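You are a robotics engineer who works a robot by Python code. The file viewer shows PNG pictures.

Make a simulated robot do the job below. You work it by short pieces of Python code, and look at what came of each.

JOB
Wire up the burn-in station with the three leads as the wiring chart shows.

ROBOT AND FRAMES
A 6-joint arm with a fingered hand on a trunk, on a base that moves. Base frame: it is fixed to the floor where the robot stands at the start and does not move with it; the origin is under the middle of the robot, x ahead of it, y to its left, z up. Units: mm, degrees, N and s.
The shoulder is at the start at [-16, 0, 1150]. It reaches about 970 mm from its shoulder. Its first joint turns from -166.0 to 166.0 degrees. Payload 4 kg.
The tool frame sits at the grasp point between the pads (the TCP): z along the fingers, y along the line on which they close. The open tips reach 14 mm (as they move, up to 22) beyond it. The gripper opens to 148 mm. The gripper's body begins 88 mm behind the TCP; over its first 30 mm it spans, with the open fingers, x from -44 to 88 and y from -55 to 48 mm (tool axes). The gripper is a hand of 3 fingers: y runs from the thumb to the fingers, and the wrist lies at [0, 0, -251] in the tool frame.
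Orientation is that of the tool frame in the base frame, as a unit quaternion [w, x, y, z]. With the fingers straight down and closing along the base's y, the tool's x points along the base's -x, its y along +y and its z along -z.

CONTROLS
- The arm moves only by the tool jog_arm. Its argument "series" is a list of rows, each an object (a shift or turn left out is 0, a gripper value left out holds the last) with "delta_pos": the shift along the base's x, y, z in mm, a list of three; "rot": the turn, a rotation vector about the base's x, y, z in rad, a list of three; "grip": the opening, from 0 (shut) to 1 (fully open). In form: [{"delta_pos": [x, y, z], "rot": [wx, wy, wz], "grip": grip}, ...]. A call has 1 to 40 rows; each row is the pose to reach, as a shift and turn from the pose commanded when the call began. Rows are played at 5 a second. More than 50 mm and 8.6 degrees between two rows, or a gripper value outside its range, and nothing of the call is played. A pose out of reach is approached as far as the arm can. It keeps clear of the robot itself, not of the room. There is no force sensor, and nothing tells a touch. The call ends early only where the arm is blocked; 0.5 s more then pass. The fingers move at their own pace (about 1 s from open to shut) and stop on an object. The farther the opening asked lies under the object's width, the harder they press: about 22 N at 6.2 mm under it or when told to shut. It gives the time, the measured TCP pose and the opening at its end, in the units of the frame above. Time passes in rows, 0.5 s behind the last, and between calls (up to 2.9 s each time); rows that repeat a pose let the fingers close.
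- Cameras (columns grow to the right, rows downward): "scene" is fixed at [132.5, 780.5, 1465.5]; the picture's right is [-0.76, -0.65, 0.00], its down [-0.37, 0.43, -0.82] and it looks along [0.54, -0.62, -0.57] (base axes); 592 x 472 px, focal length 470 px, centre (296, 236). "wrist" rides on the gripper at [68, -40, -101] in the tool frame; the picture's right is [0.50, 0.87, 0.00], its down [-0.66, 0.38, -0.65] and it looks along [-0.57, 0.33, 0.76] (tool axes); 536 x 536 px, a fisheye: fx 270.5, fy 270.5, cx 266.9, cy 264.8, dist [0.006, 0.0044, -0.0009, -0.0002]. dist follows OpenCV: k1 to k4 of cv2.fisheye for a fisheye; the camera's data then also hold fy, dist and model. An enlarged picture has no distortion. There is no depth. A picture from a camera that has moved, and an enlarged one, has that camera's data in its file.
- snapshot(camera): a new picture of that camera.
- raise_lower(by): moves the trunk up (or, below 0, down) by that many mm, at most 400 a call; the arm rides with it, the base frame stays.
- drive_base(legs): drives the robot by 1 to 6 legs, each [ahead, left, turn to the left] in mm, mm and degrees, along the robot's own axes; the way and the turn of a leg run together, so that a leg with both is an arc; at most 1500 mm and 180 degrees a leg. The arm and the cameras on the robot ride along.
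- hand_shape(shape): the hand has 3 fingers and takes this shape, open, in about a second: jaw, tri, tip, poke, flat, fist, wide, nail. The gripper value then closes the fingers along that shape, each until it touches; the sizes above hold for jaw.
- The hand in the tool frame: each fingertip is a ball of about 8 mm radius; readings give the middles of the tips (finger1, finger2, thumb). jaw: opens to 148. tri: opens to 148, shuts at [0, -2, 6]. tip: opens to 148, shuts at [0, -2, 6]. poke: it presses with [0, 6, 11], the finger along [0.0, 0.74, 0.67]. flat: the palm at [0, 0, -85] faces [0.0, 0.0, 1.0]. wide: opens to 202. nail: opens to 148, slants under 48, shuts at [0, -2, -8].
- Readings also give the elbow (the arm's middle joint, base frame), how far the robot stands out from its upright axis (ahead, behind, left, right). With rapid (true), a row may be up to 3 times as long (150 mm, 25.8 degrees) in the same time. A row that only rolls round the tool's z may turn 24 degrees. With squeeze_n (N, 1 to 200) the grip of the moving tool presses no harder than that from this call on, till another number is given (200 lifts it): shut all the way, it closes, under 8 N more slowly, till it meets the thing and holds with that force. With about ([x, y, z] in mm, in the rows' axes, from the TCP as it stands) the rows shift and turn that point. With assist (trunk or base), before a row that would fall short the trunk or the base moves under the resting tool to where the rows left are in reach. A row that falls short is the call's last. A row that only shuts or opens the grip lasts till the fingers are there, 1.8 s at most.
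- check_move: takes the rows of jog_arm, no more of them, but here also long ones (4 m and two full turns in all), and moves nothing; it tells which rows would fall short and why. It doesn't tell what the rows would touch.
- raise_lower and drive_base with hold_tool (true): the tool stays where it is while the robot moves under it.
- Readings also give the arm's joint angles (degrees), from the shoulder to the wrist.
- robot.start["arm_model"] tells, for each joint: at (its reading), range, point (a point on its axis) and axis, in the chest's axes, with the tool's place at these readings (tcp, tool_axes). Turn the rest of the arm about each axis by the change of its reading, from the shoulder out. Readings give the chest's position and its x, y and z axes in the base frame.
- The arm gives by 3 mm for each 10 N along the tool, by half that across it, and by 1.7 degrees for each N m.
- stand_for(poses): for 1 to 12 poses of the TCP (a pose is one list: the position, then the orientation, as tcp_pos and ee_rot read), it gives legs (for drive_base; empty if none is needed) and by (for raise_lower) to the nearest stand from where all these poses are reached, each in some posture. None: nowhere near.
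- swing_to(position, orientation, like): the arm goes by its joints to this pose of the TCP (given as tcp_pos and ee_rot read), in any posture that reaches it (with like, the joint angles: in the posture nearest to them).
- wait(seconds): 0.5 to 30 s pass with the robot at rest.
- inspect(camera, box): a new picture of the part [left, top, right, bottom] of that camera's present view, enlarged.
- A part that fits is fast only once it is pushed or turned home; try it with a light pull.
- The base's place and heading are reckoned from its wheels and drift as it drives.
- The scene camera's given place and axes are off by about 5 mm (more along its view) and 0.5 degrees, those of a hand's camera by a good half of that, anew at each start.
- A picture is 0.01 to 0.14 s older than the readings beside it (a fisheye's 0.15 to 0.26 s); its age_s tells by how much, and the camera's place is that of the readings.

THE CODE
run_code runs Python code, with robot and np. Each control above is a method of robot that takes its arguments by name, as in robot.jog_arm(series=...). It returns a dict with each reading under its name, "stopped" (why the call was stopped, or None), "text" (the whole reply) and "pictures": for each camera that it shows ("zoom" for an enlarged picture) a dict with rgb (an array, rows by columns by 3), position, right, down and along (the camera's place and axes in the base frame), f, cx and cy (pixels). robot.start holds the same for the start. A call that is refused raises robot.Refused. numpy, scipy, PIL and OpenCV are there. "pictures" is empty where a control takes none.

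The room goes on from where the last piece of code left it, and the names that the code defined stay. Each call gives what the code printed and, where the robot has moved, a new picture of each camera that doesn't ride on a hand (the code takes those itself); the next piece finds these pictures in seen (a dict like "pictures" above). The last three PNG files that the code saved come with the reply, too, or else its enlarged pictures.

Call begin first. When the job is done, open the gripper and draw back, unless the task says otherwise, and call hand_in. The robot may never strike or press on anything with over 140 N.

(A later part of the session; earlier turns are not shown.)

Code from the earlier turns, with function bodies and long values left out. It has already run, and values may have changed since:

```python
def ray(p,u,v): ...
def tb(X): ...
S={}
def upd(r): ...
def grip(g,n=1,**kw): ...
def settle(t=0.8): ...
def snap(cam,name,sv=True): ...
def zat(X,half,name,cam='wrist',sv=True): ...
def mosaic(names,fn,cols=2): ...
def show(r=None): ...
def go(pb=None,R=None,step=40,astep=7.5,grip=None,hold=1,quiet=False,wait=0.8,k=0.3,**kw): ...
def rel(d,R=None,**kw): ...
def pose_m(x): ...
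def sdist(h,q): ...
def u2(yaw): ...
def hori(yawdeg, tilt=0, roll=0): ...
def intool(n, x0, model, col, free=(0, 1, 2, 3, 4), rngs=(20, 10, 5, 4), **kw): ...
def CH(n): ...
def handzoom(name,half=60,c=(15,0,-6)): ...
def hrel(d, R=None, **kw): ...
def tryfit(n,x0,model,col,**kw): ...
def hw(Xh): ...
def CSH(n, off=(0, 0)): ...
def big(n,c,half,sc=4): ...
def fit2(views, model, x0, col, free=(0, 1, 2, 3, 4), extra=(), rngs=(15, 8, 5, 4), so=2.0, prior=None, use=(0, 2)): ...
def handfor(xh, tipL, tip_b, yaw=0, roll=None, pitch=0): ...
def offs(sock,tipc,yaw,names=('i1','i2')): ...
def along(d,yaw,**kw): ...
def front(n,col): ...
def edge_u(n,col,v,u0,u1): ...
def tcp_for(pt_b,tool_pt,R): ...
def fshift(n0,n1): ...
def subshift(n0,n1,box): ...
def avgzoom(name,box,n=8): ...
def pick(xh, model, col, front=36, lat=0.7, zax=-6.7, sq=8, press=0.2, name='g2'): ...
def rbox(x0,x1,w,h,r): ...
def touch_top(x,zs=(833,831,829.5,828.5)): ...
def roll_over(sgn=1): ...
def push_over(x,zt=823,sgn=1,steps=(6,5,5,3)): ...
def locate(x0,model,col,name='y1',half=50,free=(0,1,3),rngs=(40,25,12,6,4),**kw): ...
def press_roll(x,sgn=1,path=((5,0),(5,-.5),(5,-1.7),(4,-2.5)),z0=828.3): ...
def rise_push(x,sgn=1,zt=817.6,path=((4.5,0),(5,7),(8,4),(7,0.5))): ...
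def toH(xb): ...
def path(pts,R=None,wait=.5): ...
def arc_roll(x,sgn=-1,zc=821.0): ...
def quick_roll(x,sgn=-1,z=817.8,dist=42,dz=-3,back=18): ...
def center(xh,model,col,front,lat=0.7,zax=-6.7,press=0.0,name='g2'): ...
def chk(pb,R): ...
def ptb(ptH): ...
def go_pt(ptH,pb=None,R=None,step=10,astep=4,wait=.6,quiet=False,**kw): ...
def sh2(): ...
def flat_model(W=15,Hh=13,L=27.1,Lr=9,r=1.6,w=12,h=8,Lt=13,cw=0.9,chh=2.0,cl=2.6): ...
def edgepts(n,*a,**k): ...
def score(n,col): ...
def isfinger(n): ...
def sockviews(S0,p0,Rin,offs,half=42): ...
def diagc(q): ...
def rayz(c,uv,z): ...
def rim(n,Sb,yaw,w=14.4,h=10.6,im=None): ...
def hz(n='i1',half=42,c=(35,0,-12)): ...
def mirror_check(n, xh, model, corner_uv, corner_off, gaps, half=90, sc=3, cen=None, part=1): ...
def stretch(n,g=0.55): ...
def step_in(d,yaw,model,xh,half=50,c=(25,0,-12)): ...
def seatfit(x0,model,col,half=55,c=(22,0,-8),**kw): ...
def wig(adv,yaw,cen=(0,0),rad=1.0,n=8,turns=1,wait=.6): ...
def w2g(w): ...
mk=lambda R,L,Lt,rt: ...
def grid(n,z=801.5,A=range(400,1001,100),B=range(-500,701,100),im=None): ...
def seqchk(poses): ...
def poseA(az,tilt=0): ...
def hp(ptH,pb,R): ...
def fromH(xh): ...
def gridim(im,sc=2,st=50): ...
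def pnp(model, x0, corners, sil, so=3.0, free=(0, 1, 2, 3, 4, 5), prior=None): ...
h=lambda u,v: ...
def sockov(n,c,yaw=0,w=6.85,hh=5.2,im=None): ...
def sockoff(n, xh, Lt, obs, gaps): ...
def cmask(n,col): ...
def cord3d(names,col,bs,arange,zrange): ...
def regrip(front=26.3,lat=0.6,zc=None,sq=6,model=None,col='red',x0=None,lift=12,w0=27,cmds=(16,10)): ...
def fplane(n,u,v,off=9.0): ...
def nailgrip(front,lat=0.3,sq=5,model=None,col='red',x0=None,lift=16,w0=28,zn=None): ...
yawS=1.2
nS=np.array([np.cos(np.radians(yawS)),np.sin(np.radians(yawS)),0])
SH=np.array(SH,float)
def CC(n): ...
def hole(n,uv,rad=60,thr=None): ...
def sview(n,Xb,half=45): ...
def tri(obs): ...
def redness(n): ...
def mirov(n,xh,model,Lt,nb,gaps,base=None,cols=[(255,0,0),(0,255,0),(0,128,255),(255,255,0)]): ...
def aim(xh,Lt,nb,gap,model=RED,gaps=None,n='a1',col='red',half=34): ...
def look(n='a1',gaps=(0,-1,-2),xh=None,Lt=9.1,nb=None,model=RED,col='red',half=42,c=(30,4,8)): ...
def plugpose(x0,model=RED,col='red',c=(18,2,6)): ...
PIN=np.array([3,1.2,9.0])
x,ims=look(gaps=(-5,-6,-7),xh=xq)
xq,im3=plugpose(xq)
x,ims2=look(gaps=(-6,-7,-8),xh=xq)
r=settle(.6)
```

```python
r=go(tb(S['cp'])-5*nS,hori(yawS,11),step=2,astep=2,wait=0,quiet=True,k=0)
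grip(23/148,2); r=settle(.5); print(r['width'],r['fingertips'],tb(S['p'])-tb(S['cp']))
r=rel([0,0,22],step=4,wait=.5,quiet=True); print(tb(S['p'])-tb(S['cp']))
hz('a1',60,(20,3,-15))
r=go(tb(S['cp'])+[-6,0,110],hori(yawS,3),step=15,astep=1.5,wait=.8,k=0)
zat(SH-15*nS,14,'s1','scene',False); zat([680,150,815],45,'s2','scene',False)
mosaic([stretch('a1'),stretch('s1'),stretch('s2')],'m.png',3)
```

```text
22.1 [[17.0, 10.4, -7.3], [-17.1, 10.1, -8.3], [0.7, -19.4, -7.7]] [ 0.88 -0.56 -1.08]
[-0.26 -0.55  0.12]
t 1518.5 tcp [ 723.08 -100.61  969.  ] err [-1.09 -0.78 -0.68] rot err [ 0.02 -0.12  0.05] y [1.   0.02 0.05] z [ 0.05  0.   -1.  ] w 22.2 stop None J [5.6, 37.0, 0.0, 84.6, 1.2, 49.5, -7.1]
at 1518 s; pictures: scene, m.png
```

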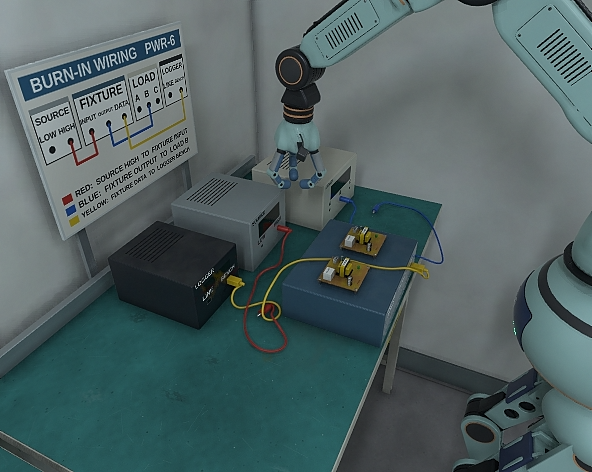

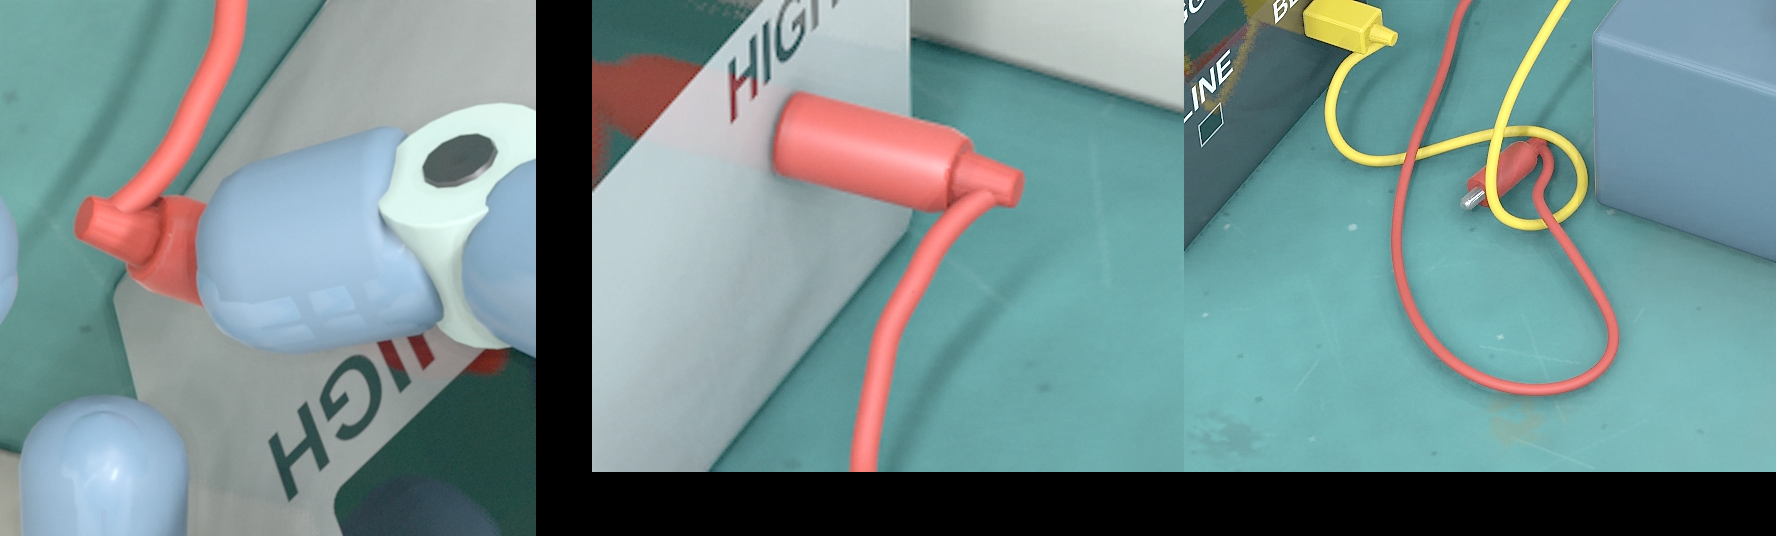

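```python
go([690,100,985],hori(1,0),step=30,wait=1.0,quiet=True,k=0); show()
snap('wrist','wr',False); zat([672,150,812],60,'w1','wrist',False); zat([672,150,812],22,'s2','scene',False)
mosaic([gridim(stretch('wr'),1.4),gridim(stretch('w1'),1.4),gridim(stretch('s2'),1.4)],'m.png',2)
```

```text
t 1521.5 tcp [688.65  97.87 985.3 ] err [-1.35 -2.13  0.3 ] rot err [-0.23  0.11  0.09] y [ 1.    0.02 -0.  ] z [-0. -0. -1.] w 22.2 stop None J [-14.8, 35.3, 0.0, 85.0, -2.0, 54.2, 15.1]
at 1521 s; pictures: scene, m.png
```

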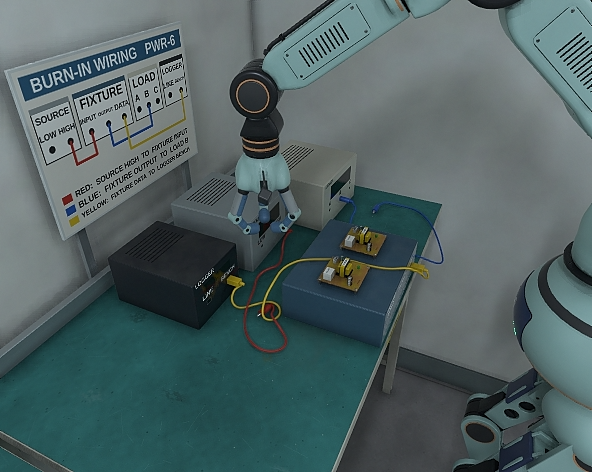

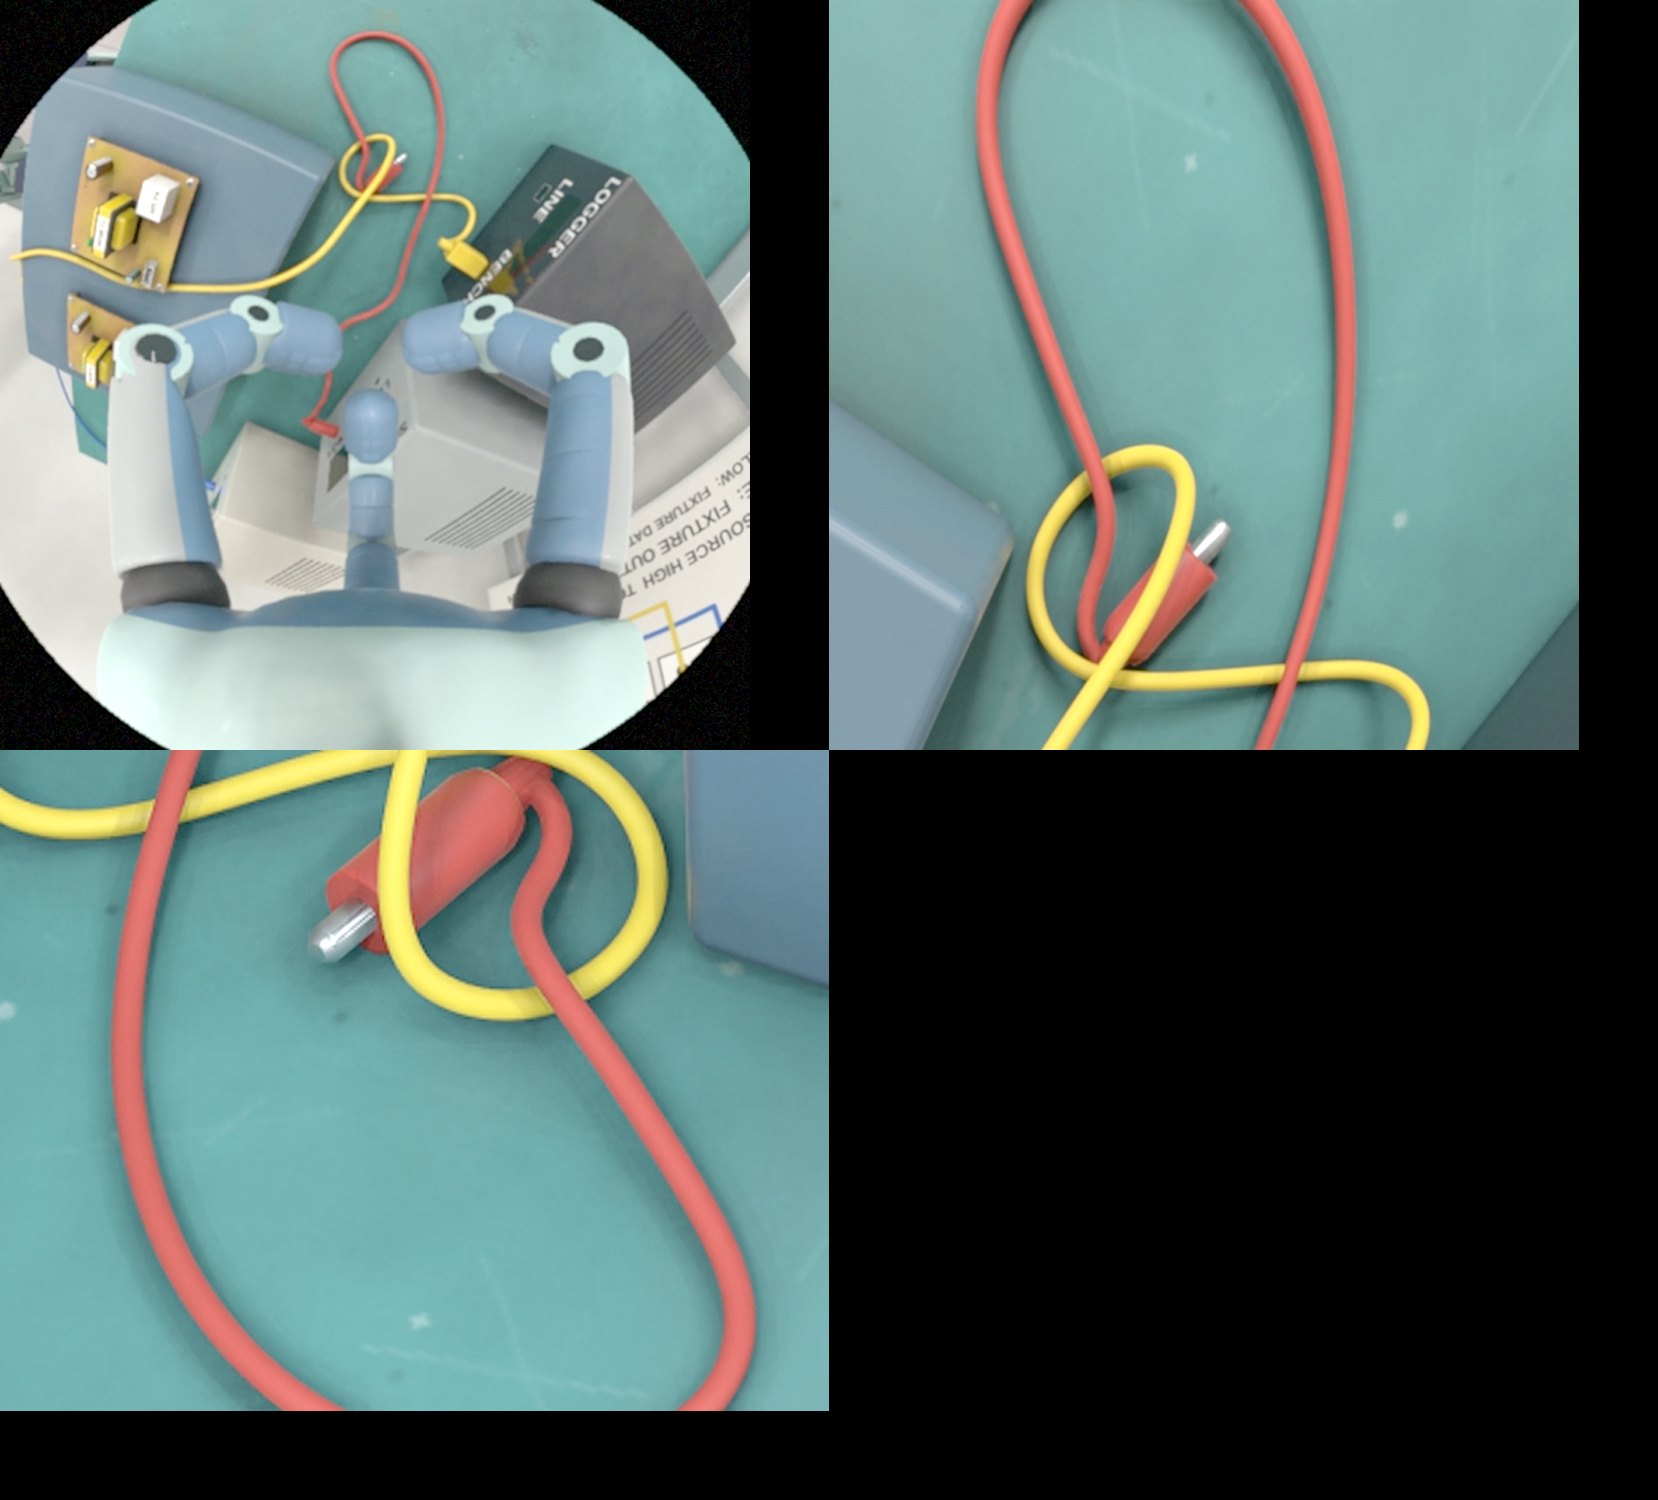

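```python
tri2=tri
def tri(obs):
    A=np.zeros((3,3)); b=np.zeros(3); L=[]
    for c,u,v in obs:
        o,d=ray(c,u,v); d=d/np.linalg.norm(d); M=np.eye(3)-np.outer(d,d); A+=M; b+=M@o; L.append((o,M))
    X=np.linalg.solve(A,b); return X,[round(float(np.linalg.norm(M@(X-o))),2) for o,M in L]
zat([665,180,812],85,'w1','wrist',False); zat([665,180,812],40,'s2','scene',False)
go([760,130,985],hori(1,0),step=30,wait=1.0,quiet=True,k=0); zat([665,180,812],85,'w2','wrist',False)
go([630,130,985],hori(1,0),step=30,wait=1.0,quiet=True,k=0); zat([665,180,812],85,'w3','wrist',False)
print(cord3d(['w1','w2','w3'],'red',np.arange(130,260,10),(615,672),(800,850)).round(1))
print(cord3d(['w1','w2','w3'],'red',np.arange(60,260,20),(675,740),(800,850)).round(1))
print(cord3d(['w1','w2','w3'],'yellow',np.arange(110,180,6),(630,662),(800,870)).round(1))
print(cord3d(['w1','w2','w3'],'yellow',np.arange(70,180,8),(662,700),(800,890)).round(1))
mosaic(['w1','w2','w3','s2'],'m.png',2)
```

```text
[[664.2 130.  810.4]
 [655.9 140.  811.2]
 [640.6 150.  808.4]
 [626.8 160.  806. ]
 [615.2 170.  804.7]
 [622.9 210.  810.6]]
[[736.8  80.  839.4]
 [726.1 100.  812.6]
 [683.8 120.  810.3]
 [715.4 140.  807.4]
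 [708.  160.  803.5]
 [695.8 180.  803.6]
 [677.2 200.  805.4]]
[[656.4 110.  806.1]
 [653.5 116.  805.5]
 [652.9 122.  804.8]
 [653.2 128.  805. ]
 [654.3 134.  807.4]
 [661.5 146.  812.5]]
[[664.5 102.  801.3]
 [691.9 110.  809.3]
 [673.3 118.  862.1]
 [674.7 126.  856.7]
 [674.5 134.  856.6]
 [675.5 142.  836.4]
 [668.6 150.  819.2]]
at 1526 s; pictures: scene, m.png
```

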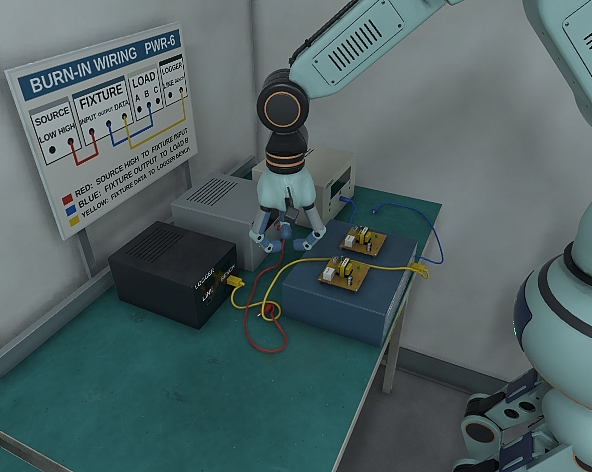

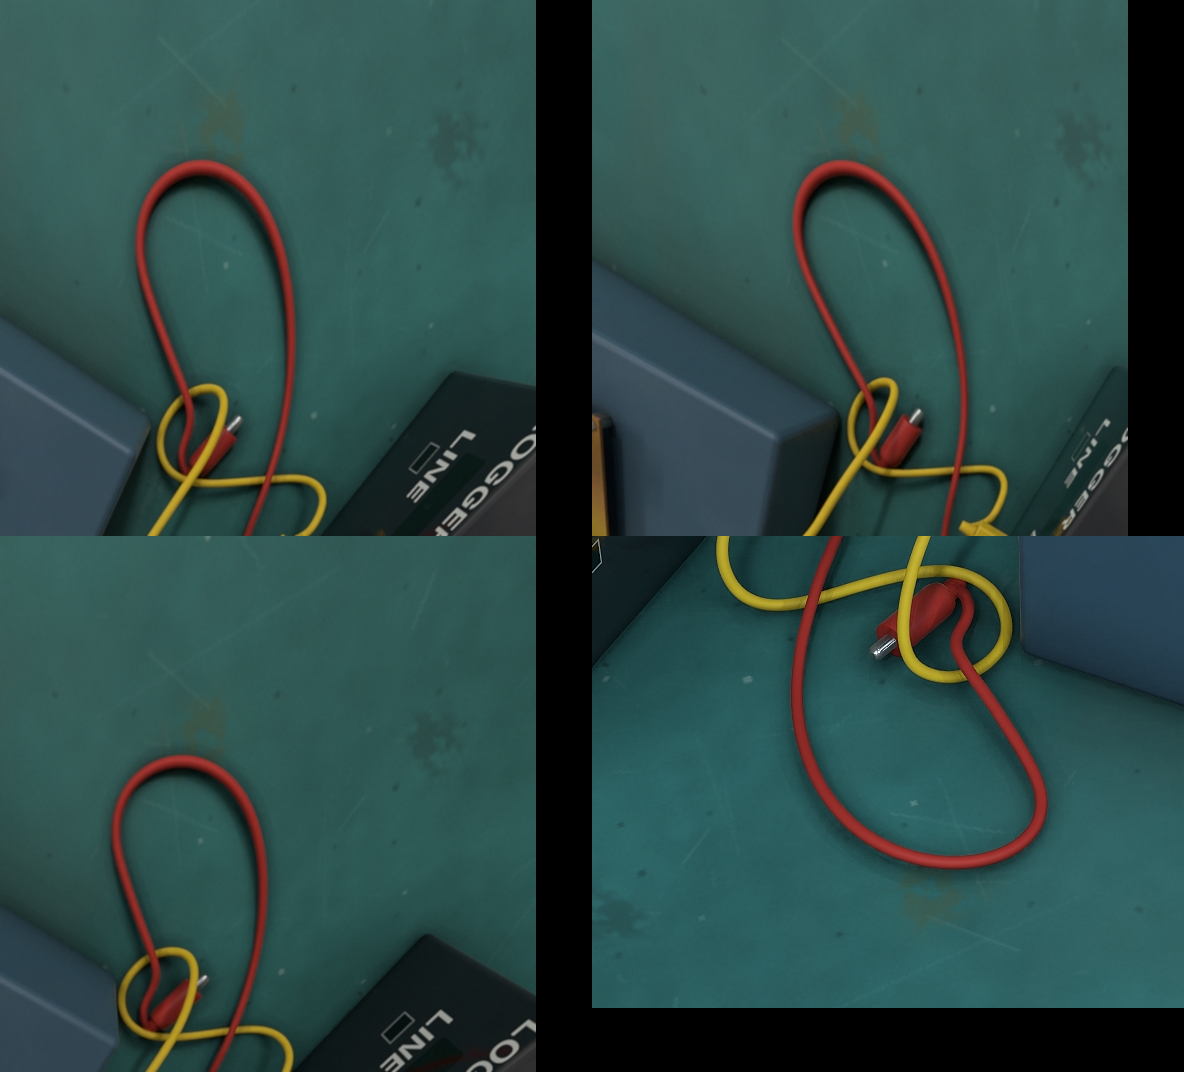

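```python
for i,p in enumerate([[740,-90,985],[790,-70,985],[690,-80,985]]):
    go(p,hori(1,0),step=30,wait=1.0,quiet=True,k=0); zat([725,0,815],100,'w%d'%(i+1),'wrist',False)
zat([725,0,815],45,'s2','scene',False)
cr=cord3d(['w1','w2','w3'],'red',np.arange(-80,125,10),(690,765),(800,850)); print(cr.round(1))
mosaic(['w1','w2','w3','s2'],'m.png',2)
```

```text
[[738.2 -80.  835.8]
 [738.  -70.  823.8]
 [734.7 -60.  817.3]
 [730.2 -50.  818.9]
 [726.6 -40.  818. ]
 [722.6 -30.  817.6]
 [719.5 -20.  817.5]
 [717.8 -10.  820.5]
 [718.6   0.  820.5]
 [722.5  10.  821.5]
 [729.9  20.  820.4]
 [736.9  30.  816.6]
 [740.7  40.  813.5]
 [740.7  50.  812. ]
 [738.1  60.  812.6]
 [734.3  70.  812.5]
 [731.3  80.  811.1]
 [727.9  90.  812.5]
 [716.  100.  833.2]]
at 1534 s; pictures: scene, m.png
```

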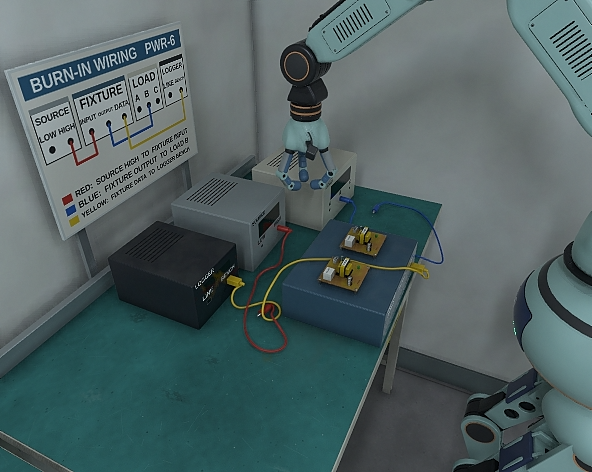

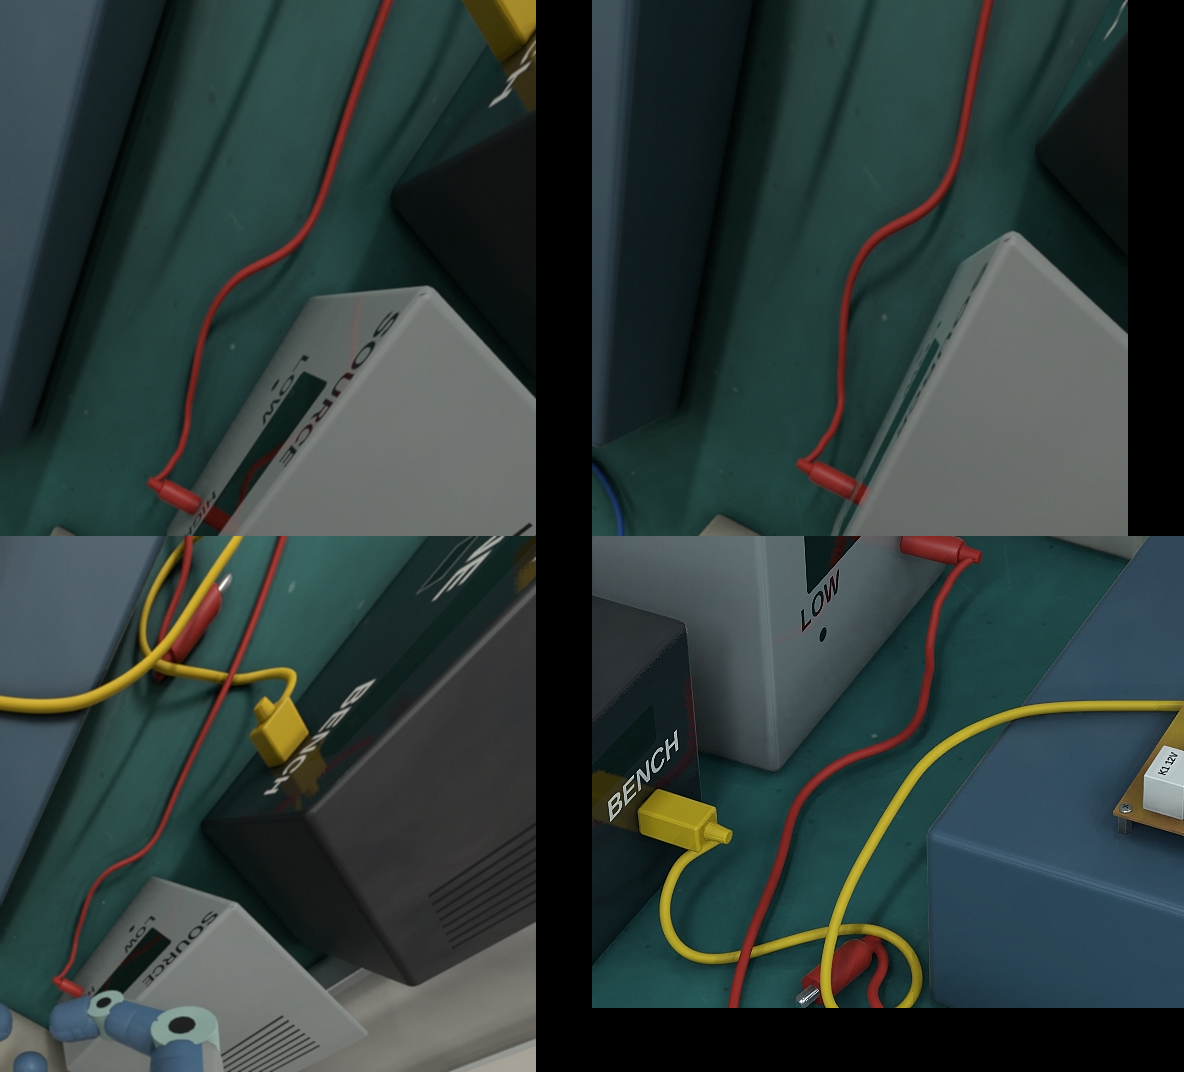

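```python
go([722,-14,1000],hori(1,0),step=30,wait=0,quiet=True,k=0)
upd(robot.hand_shape(shape='tip')); grip(22/148,2,squeeze_n=10); r=settle(.5); print(r['width'],r['fingertips'])
for z in [900,860,835,819]:
    r=go([722,-14,z],step=15 if z>850 else 6,wait=.5,quiet=True,k=0); print(z,tb(S['p'])-tb(S['cp']),r['stopped'])
hz('a1',90,(0,0,0)); zat(ptb([0,0,10]),40,'s1','scene',False)
mosaic([stretch('a1'),stretch('s1')],'m.png',2)
```

```text
22.3 [[17.1, 9.5, 6.0], [-16.7, 9.5, 6.0], [0.5, -18.3, 5.7]]
900 [0.81 0.96 0.3 ] None
860 [-0.28  0.44 -1.1 ] None
835 [1.22 0.22 2.1 ] None
819 [-0.84 -1.17  1.  ] None
at 1547 s; pictures: scene, m.png
```

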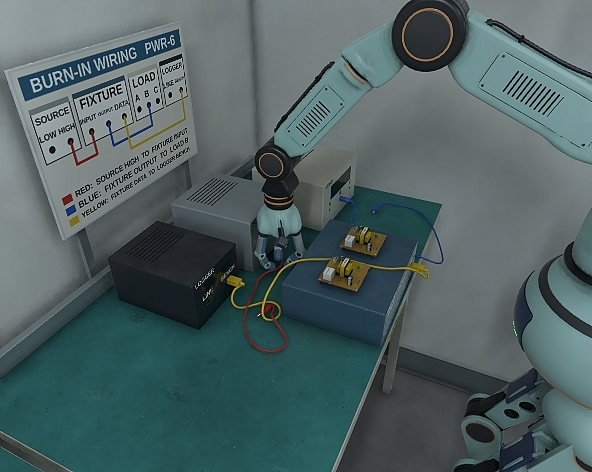

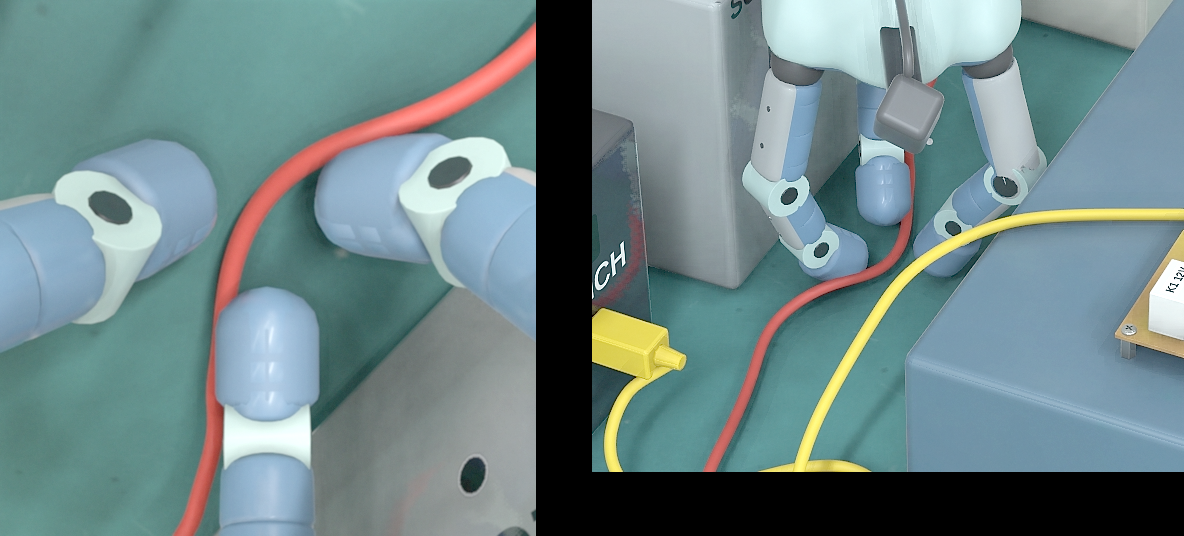

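```python
print(cord3d(['a1','s1'],'red',np.arange(-25,30,5),(705,745),(800,835)).round(1))
r=go([721,-14,817],step=3,wait=.5,quiet=True,k=0); print(tb(S['p'])-tb(S['cp']))
r=grip(0,2,squeeze_n=8); r=settle(.6); print(r['width'],r['fingertips'])
hz('a1',70,(0,0,0)); 
r=rel([0,0,30],step=6,wait=.8,quiet=True); print(r['width'],r['fingertips'])
hz('a2',70,(0,0,0)); zat(ptb([0,0,0]),25,'s1','scene',False)
mosaic([stretch('a1'),stretch('a2'),stretch('s1')],'m.png',3)
```

```text
[[721.5 -25.  803.6]
 [720.1 -20.  804.6]
 [719.2 -15.  805.9]
 [718.3 -10.  807.6]
 [718.1  -5.  809.2]
 [718.5   0.  810.6]
 [719.6   5.  811.9]
 [720.9  10.  813.4]
 [724.1  15.  814.1]
 [728.7  20.  813.8]
 [732.8  25.  812.4]]
[0.06 0.32 1.6 ]
0.2 [[7.7, 3.6, 7.6], [-6.5, 3.3, 7.5], [0.4, -9.3, 8.1]]
0.2 [[7.7, 3.6, 7.6], [-6.4, 4.2, 6.3], [-0.3, -7.8, 6.7]]
at 1552 s; pictures: scene, m.png
```

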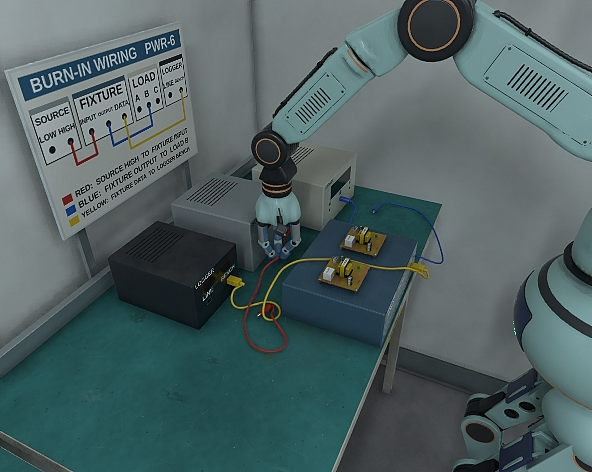

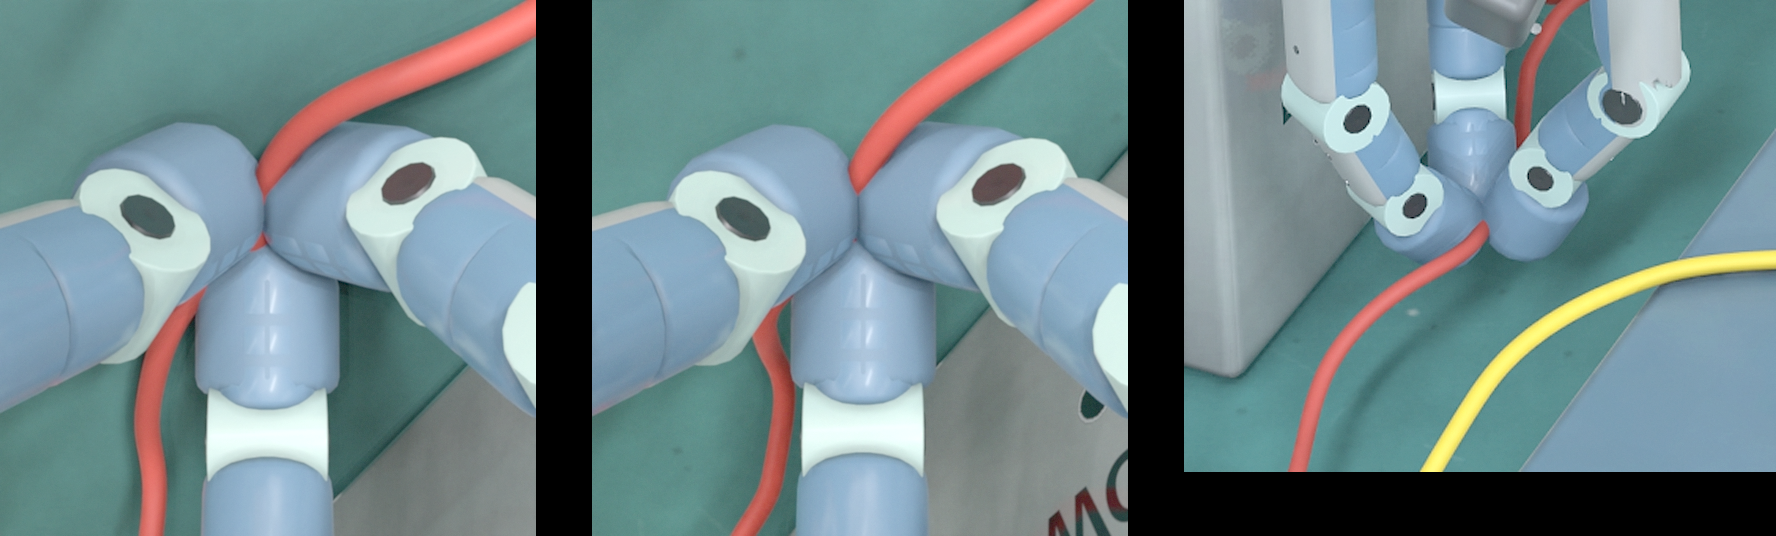

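```python
r=go([719,-20,868],step=6,wait=.8,quiet=True,k=0); zat(ptb([0,0,-10]),35,'s0','scene',False)
grip(22/148,2); r=settle(1.5)
r=go([722,-20,900],step=8,wait=.8,quiet=True,k=0)
for i,p in enumerate([[722,-70,975],[780,-70,975],[670,-70,975]]):
    go(p,hori(1,0),step=30,wait=1.0,quiet=True,k=0); zat([725,-10,815],100,'w%d'%(i+1),'wrist',False)
zat([725,0,815],45,'s2','scene',False)
cr=cord3d(['w1','w2','w3'],'red',np.arange(-80,100,10),(690,765),(800,860)); print(cr.round(1))
mosaic(['s0','w1','w3','s2'],'m.png',2)
```

```text
[[739.5 -80.  834. ]
 [737.5 -70.  824.2]
 [735.  -60.  821.2]
 [733.6 -50.  823.2]
 [734.  -40.  827. ]
 [734.2 -30.  830.5]
 [738.1 -20.  828.8]
 [740.  -10.  825. ]
 [740.5   0.  824.8]
 [743.8  10.  823.6]
 [748.7  20.  821.1]
 [753.1  30.  814.9]
 [753.8  40.  812.7]
 [752.5  50.  809.8]
 [748.9  60.  809.8]
 [744.3  70.  809.3]
 [739.5  80.  811.6]
 [735.5  90.  812.5]]
at 1565 s; pictures: scene, m.png
```

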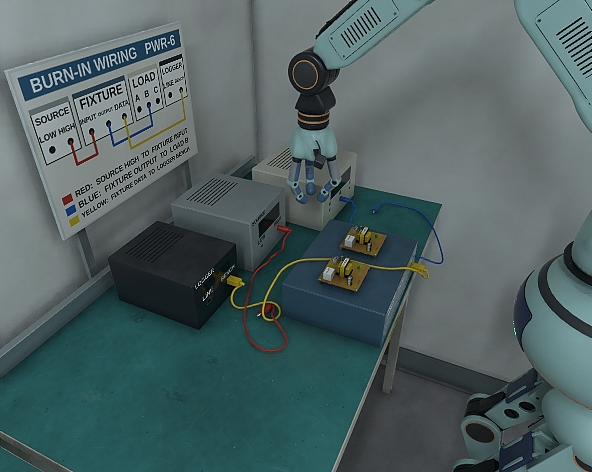

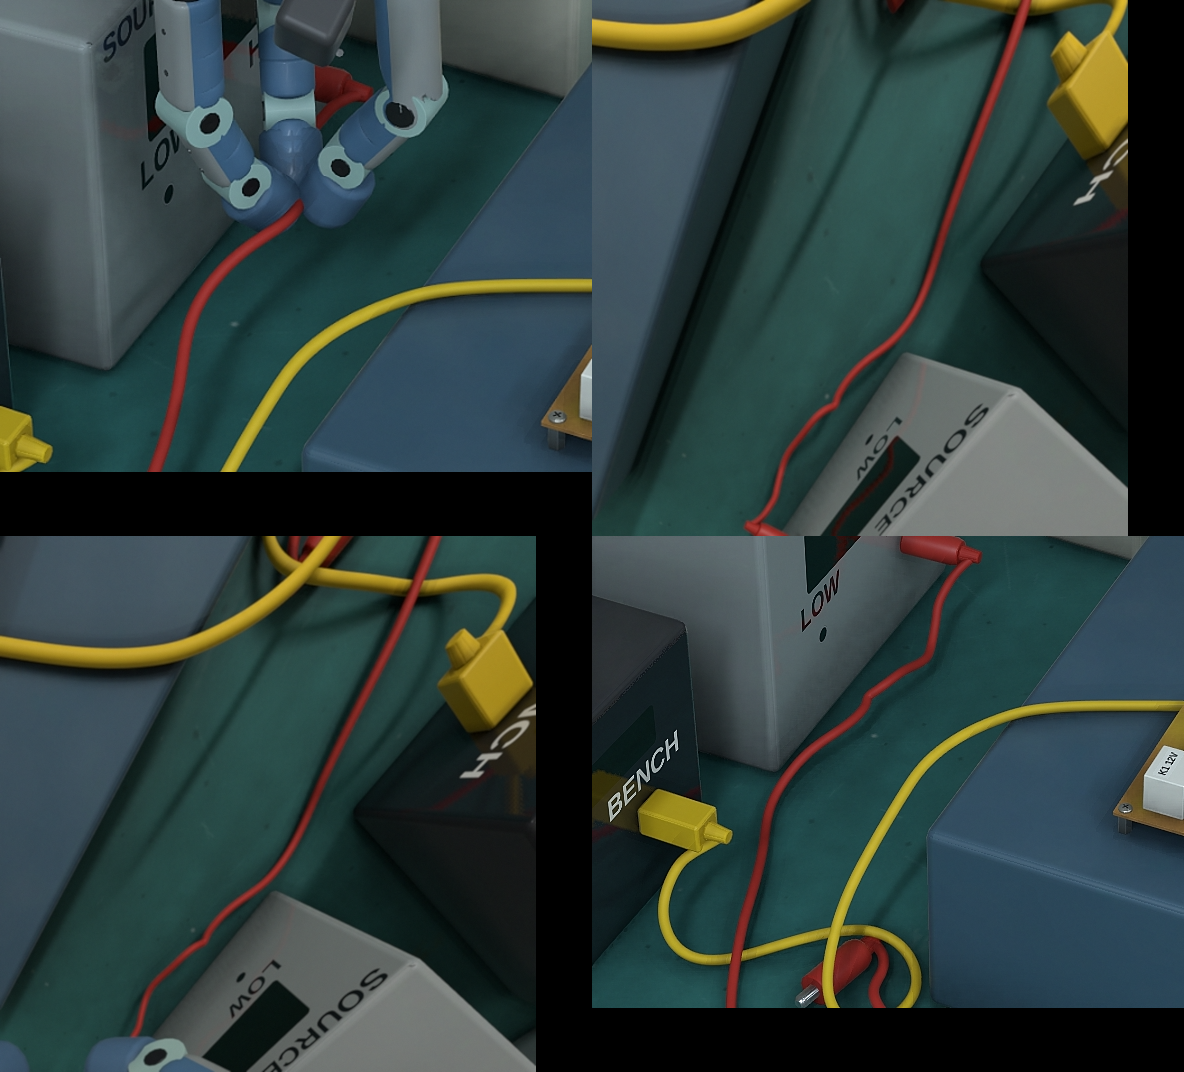

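```python
Rc=hori(1,18)
go([738,-26,960],Rc,step=30,astep=5,wait=.5,quiet=True,k=0)
for z in [900,865,845,833]:
    r=go([738,-26,z],step=15 if z>860 else 5,wait=.6,quiet=True,k=0); print(z,tb(S['p'])-tb(S['cp']),r['stopped'])
hz('a1',90,(0,0,0)); zat(ptb([0,0,20]),45,'s1','scene',False)
mosaic([stretch('a1'),stretch('s1')],'m.png',2)
```

```text
900 [-1.   -0.68 -0.4 ] None
865 [0.87 0.04 0.3 ] None
845 [-0.18 -0.71 -0.3 ] None
833 [ 0.11 -0.79 -0.6 ] None
at 1574 s; pictures: scene, m.png
```

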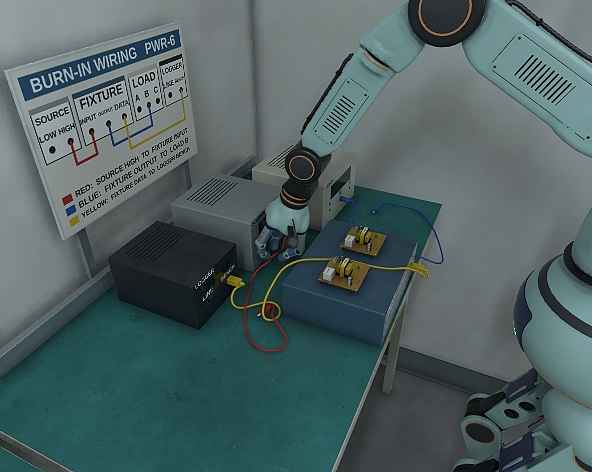

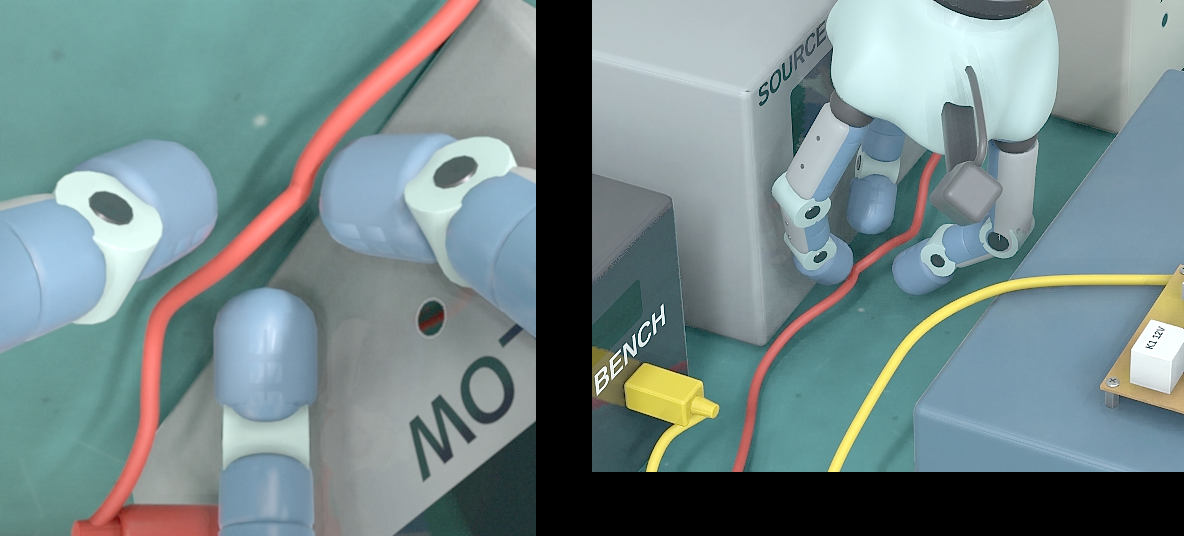

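```python
print(cord3d(['a1','s1'],'red',np.arange(-50,15,10),(705,760),(800,845)).round(1))
r=go([738,-26,822],step=4,wait=.6,quiet=True,k=0); print(tb(S['p'])-tb(S['cp']))
hz('a1',90,(0,0,0)); zat(ptb([0,0,20]),45,'s1','scene',False)
print(cord3d(['a1','s1'],'red',np.arange(-50,15,10),(705,760),(800,845)).round(1))
print([ptb([f[1],f[0],-f[2]]).round(1) for f in r['fingertips']])
mosaic([stretch('a1'),stretch('s1')],'m.png',2)
```

```text
[[752.6 -50.  801.9]
 [753.4 -40.  803.2]
 [750.8 -30.  807.5]
 [752.5 -20.  805. ]
 [746.6 -10.  812.6]
 [744.3   0.  816.9]
 [757.3  10.  805.1]]
[ 1.18 -0.68  0.2 ]
[[745.8 -50.  805.1]
 [745.8 -40.  807.2]
 [746.7 -30.  808. ]
 [743.1 -20.  812.8]
 [749.5 -10.  803.1]
 [748.    0.  807.3]
 [756.4  10.  801. ]]
[array([749.2,  -9.2, 819.3]), array([748.9, -42.3, 819.5]), array([721.9, -26.9, 810.8])]
at 1575 s; pictures: scene, m.png
```

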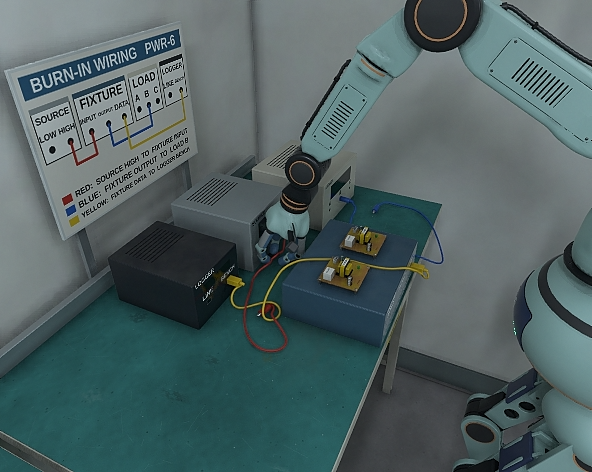

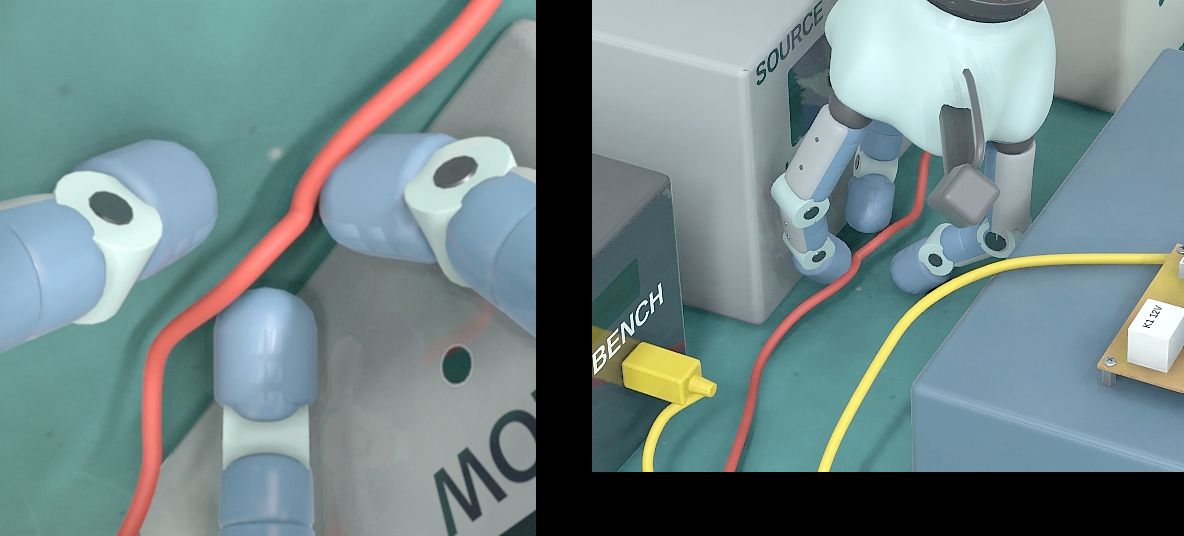

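```python
r=grip(10/148,2,squeeze_n=8); r=settle(.5); hz('a0',70,(0,0,0))
r=go([738,-26,820],step=4,wait=0,quiet=True,k=0)
r=grip(0,2,squeeze_n=8); r=settle(.6); print(r['width'],r['fingertips'])
hz('a1',70,(0,0,0)); 
r=go([728,-22,850],hori(1,10),step=6,astep=2,wait=.8,quiet=True,k=0); print(r['width'],r['fingertips'])
hz('a2',70,(0,0,0)); zat(ptb([0,0,0]),25,'s1','scene',False)
mosaic([stretch('a0'),stretch('a1'),stretch('a2'),stretch('s1')],'m.png',2)
```

```text
4.3 [[6.9, 4.0, 4.6], [-4.8, 1.1, 3.8], [0.7, -9.5, 4.6]]
4.3 [[6.9, 4.0, 4.6], [-4.8, 1.1, 3.8], [0.7, -9.5, 4.6]]
at 1582 s; pictures: scene, m.png
```

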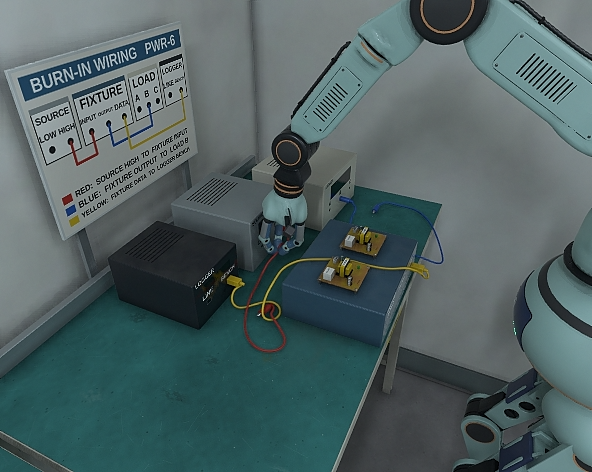

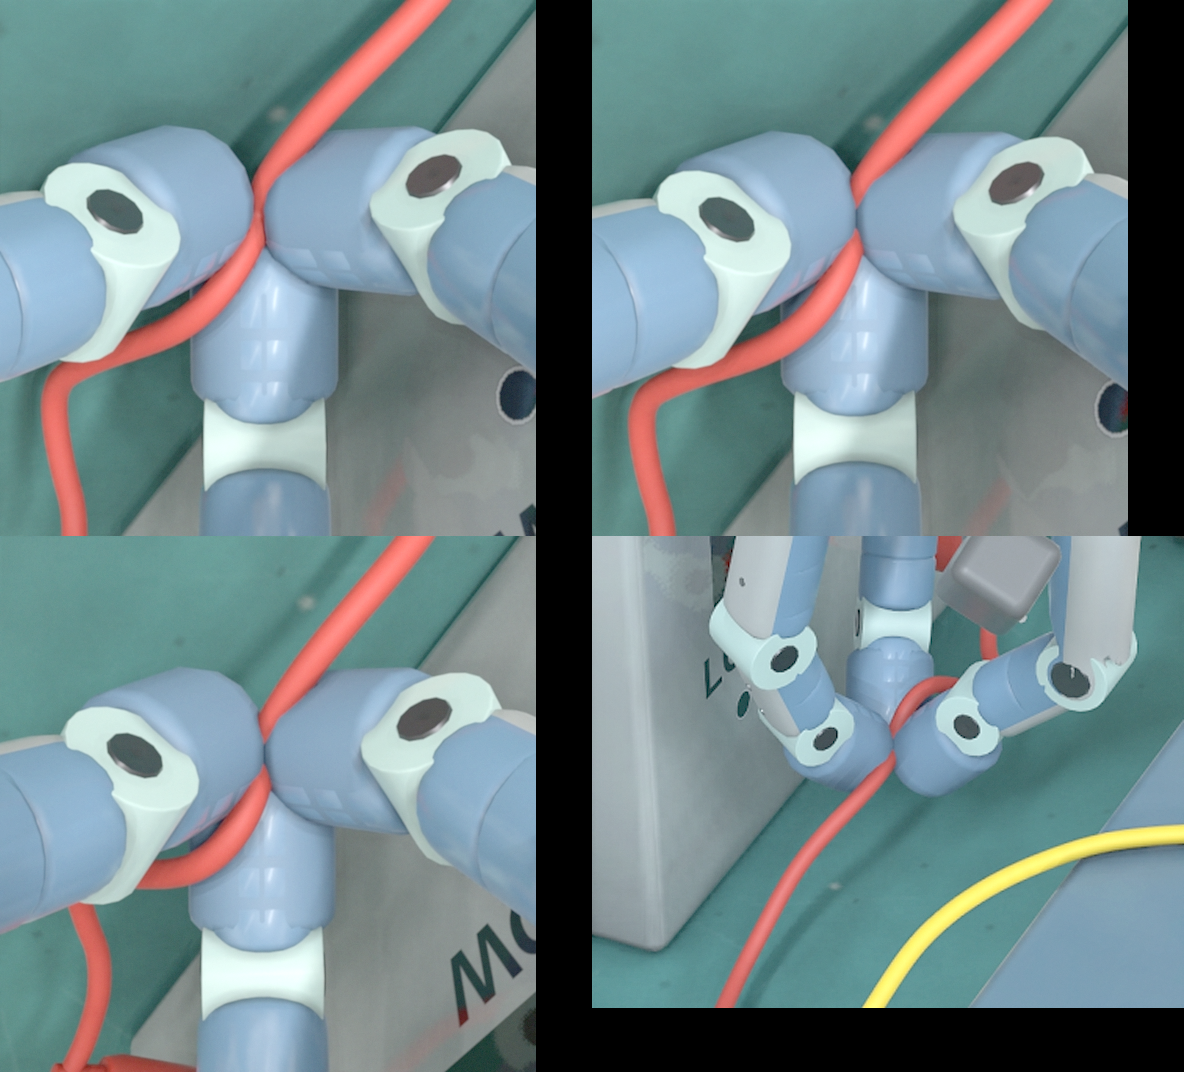

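```python
r=go([716,-50,895],hori(8,0),step=6,astep=2,wait=.6,quiet=True,k=0); print(r['width'],tb(S['p'])-tb(S['cp']))
zat([720,0,850],60,'s0','scene',False)
r=go([716,-30,872],hori(8,0),step=6,astep=2,wait=.6,quiet=True,k=0)
zat([720,0,850],60,'s1','scene',False)
grip(24/148,2); r=settle(1.5)
zat([720,0,850],60,'s2','scene',False); hz('a1',120,(0,0,-20))
mosaic(['s0','s1','s2',stretch('a1')],'m.png',2)
```

```text
4.3 [ 0.18 -0.67 -0.9 ]
at 1589 s; pictures: scene, m.png
```

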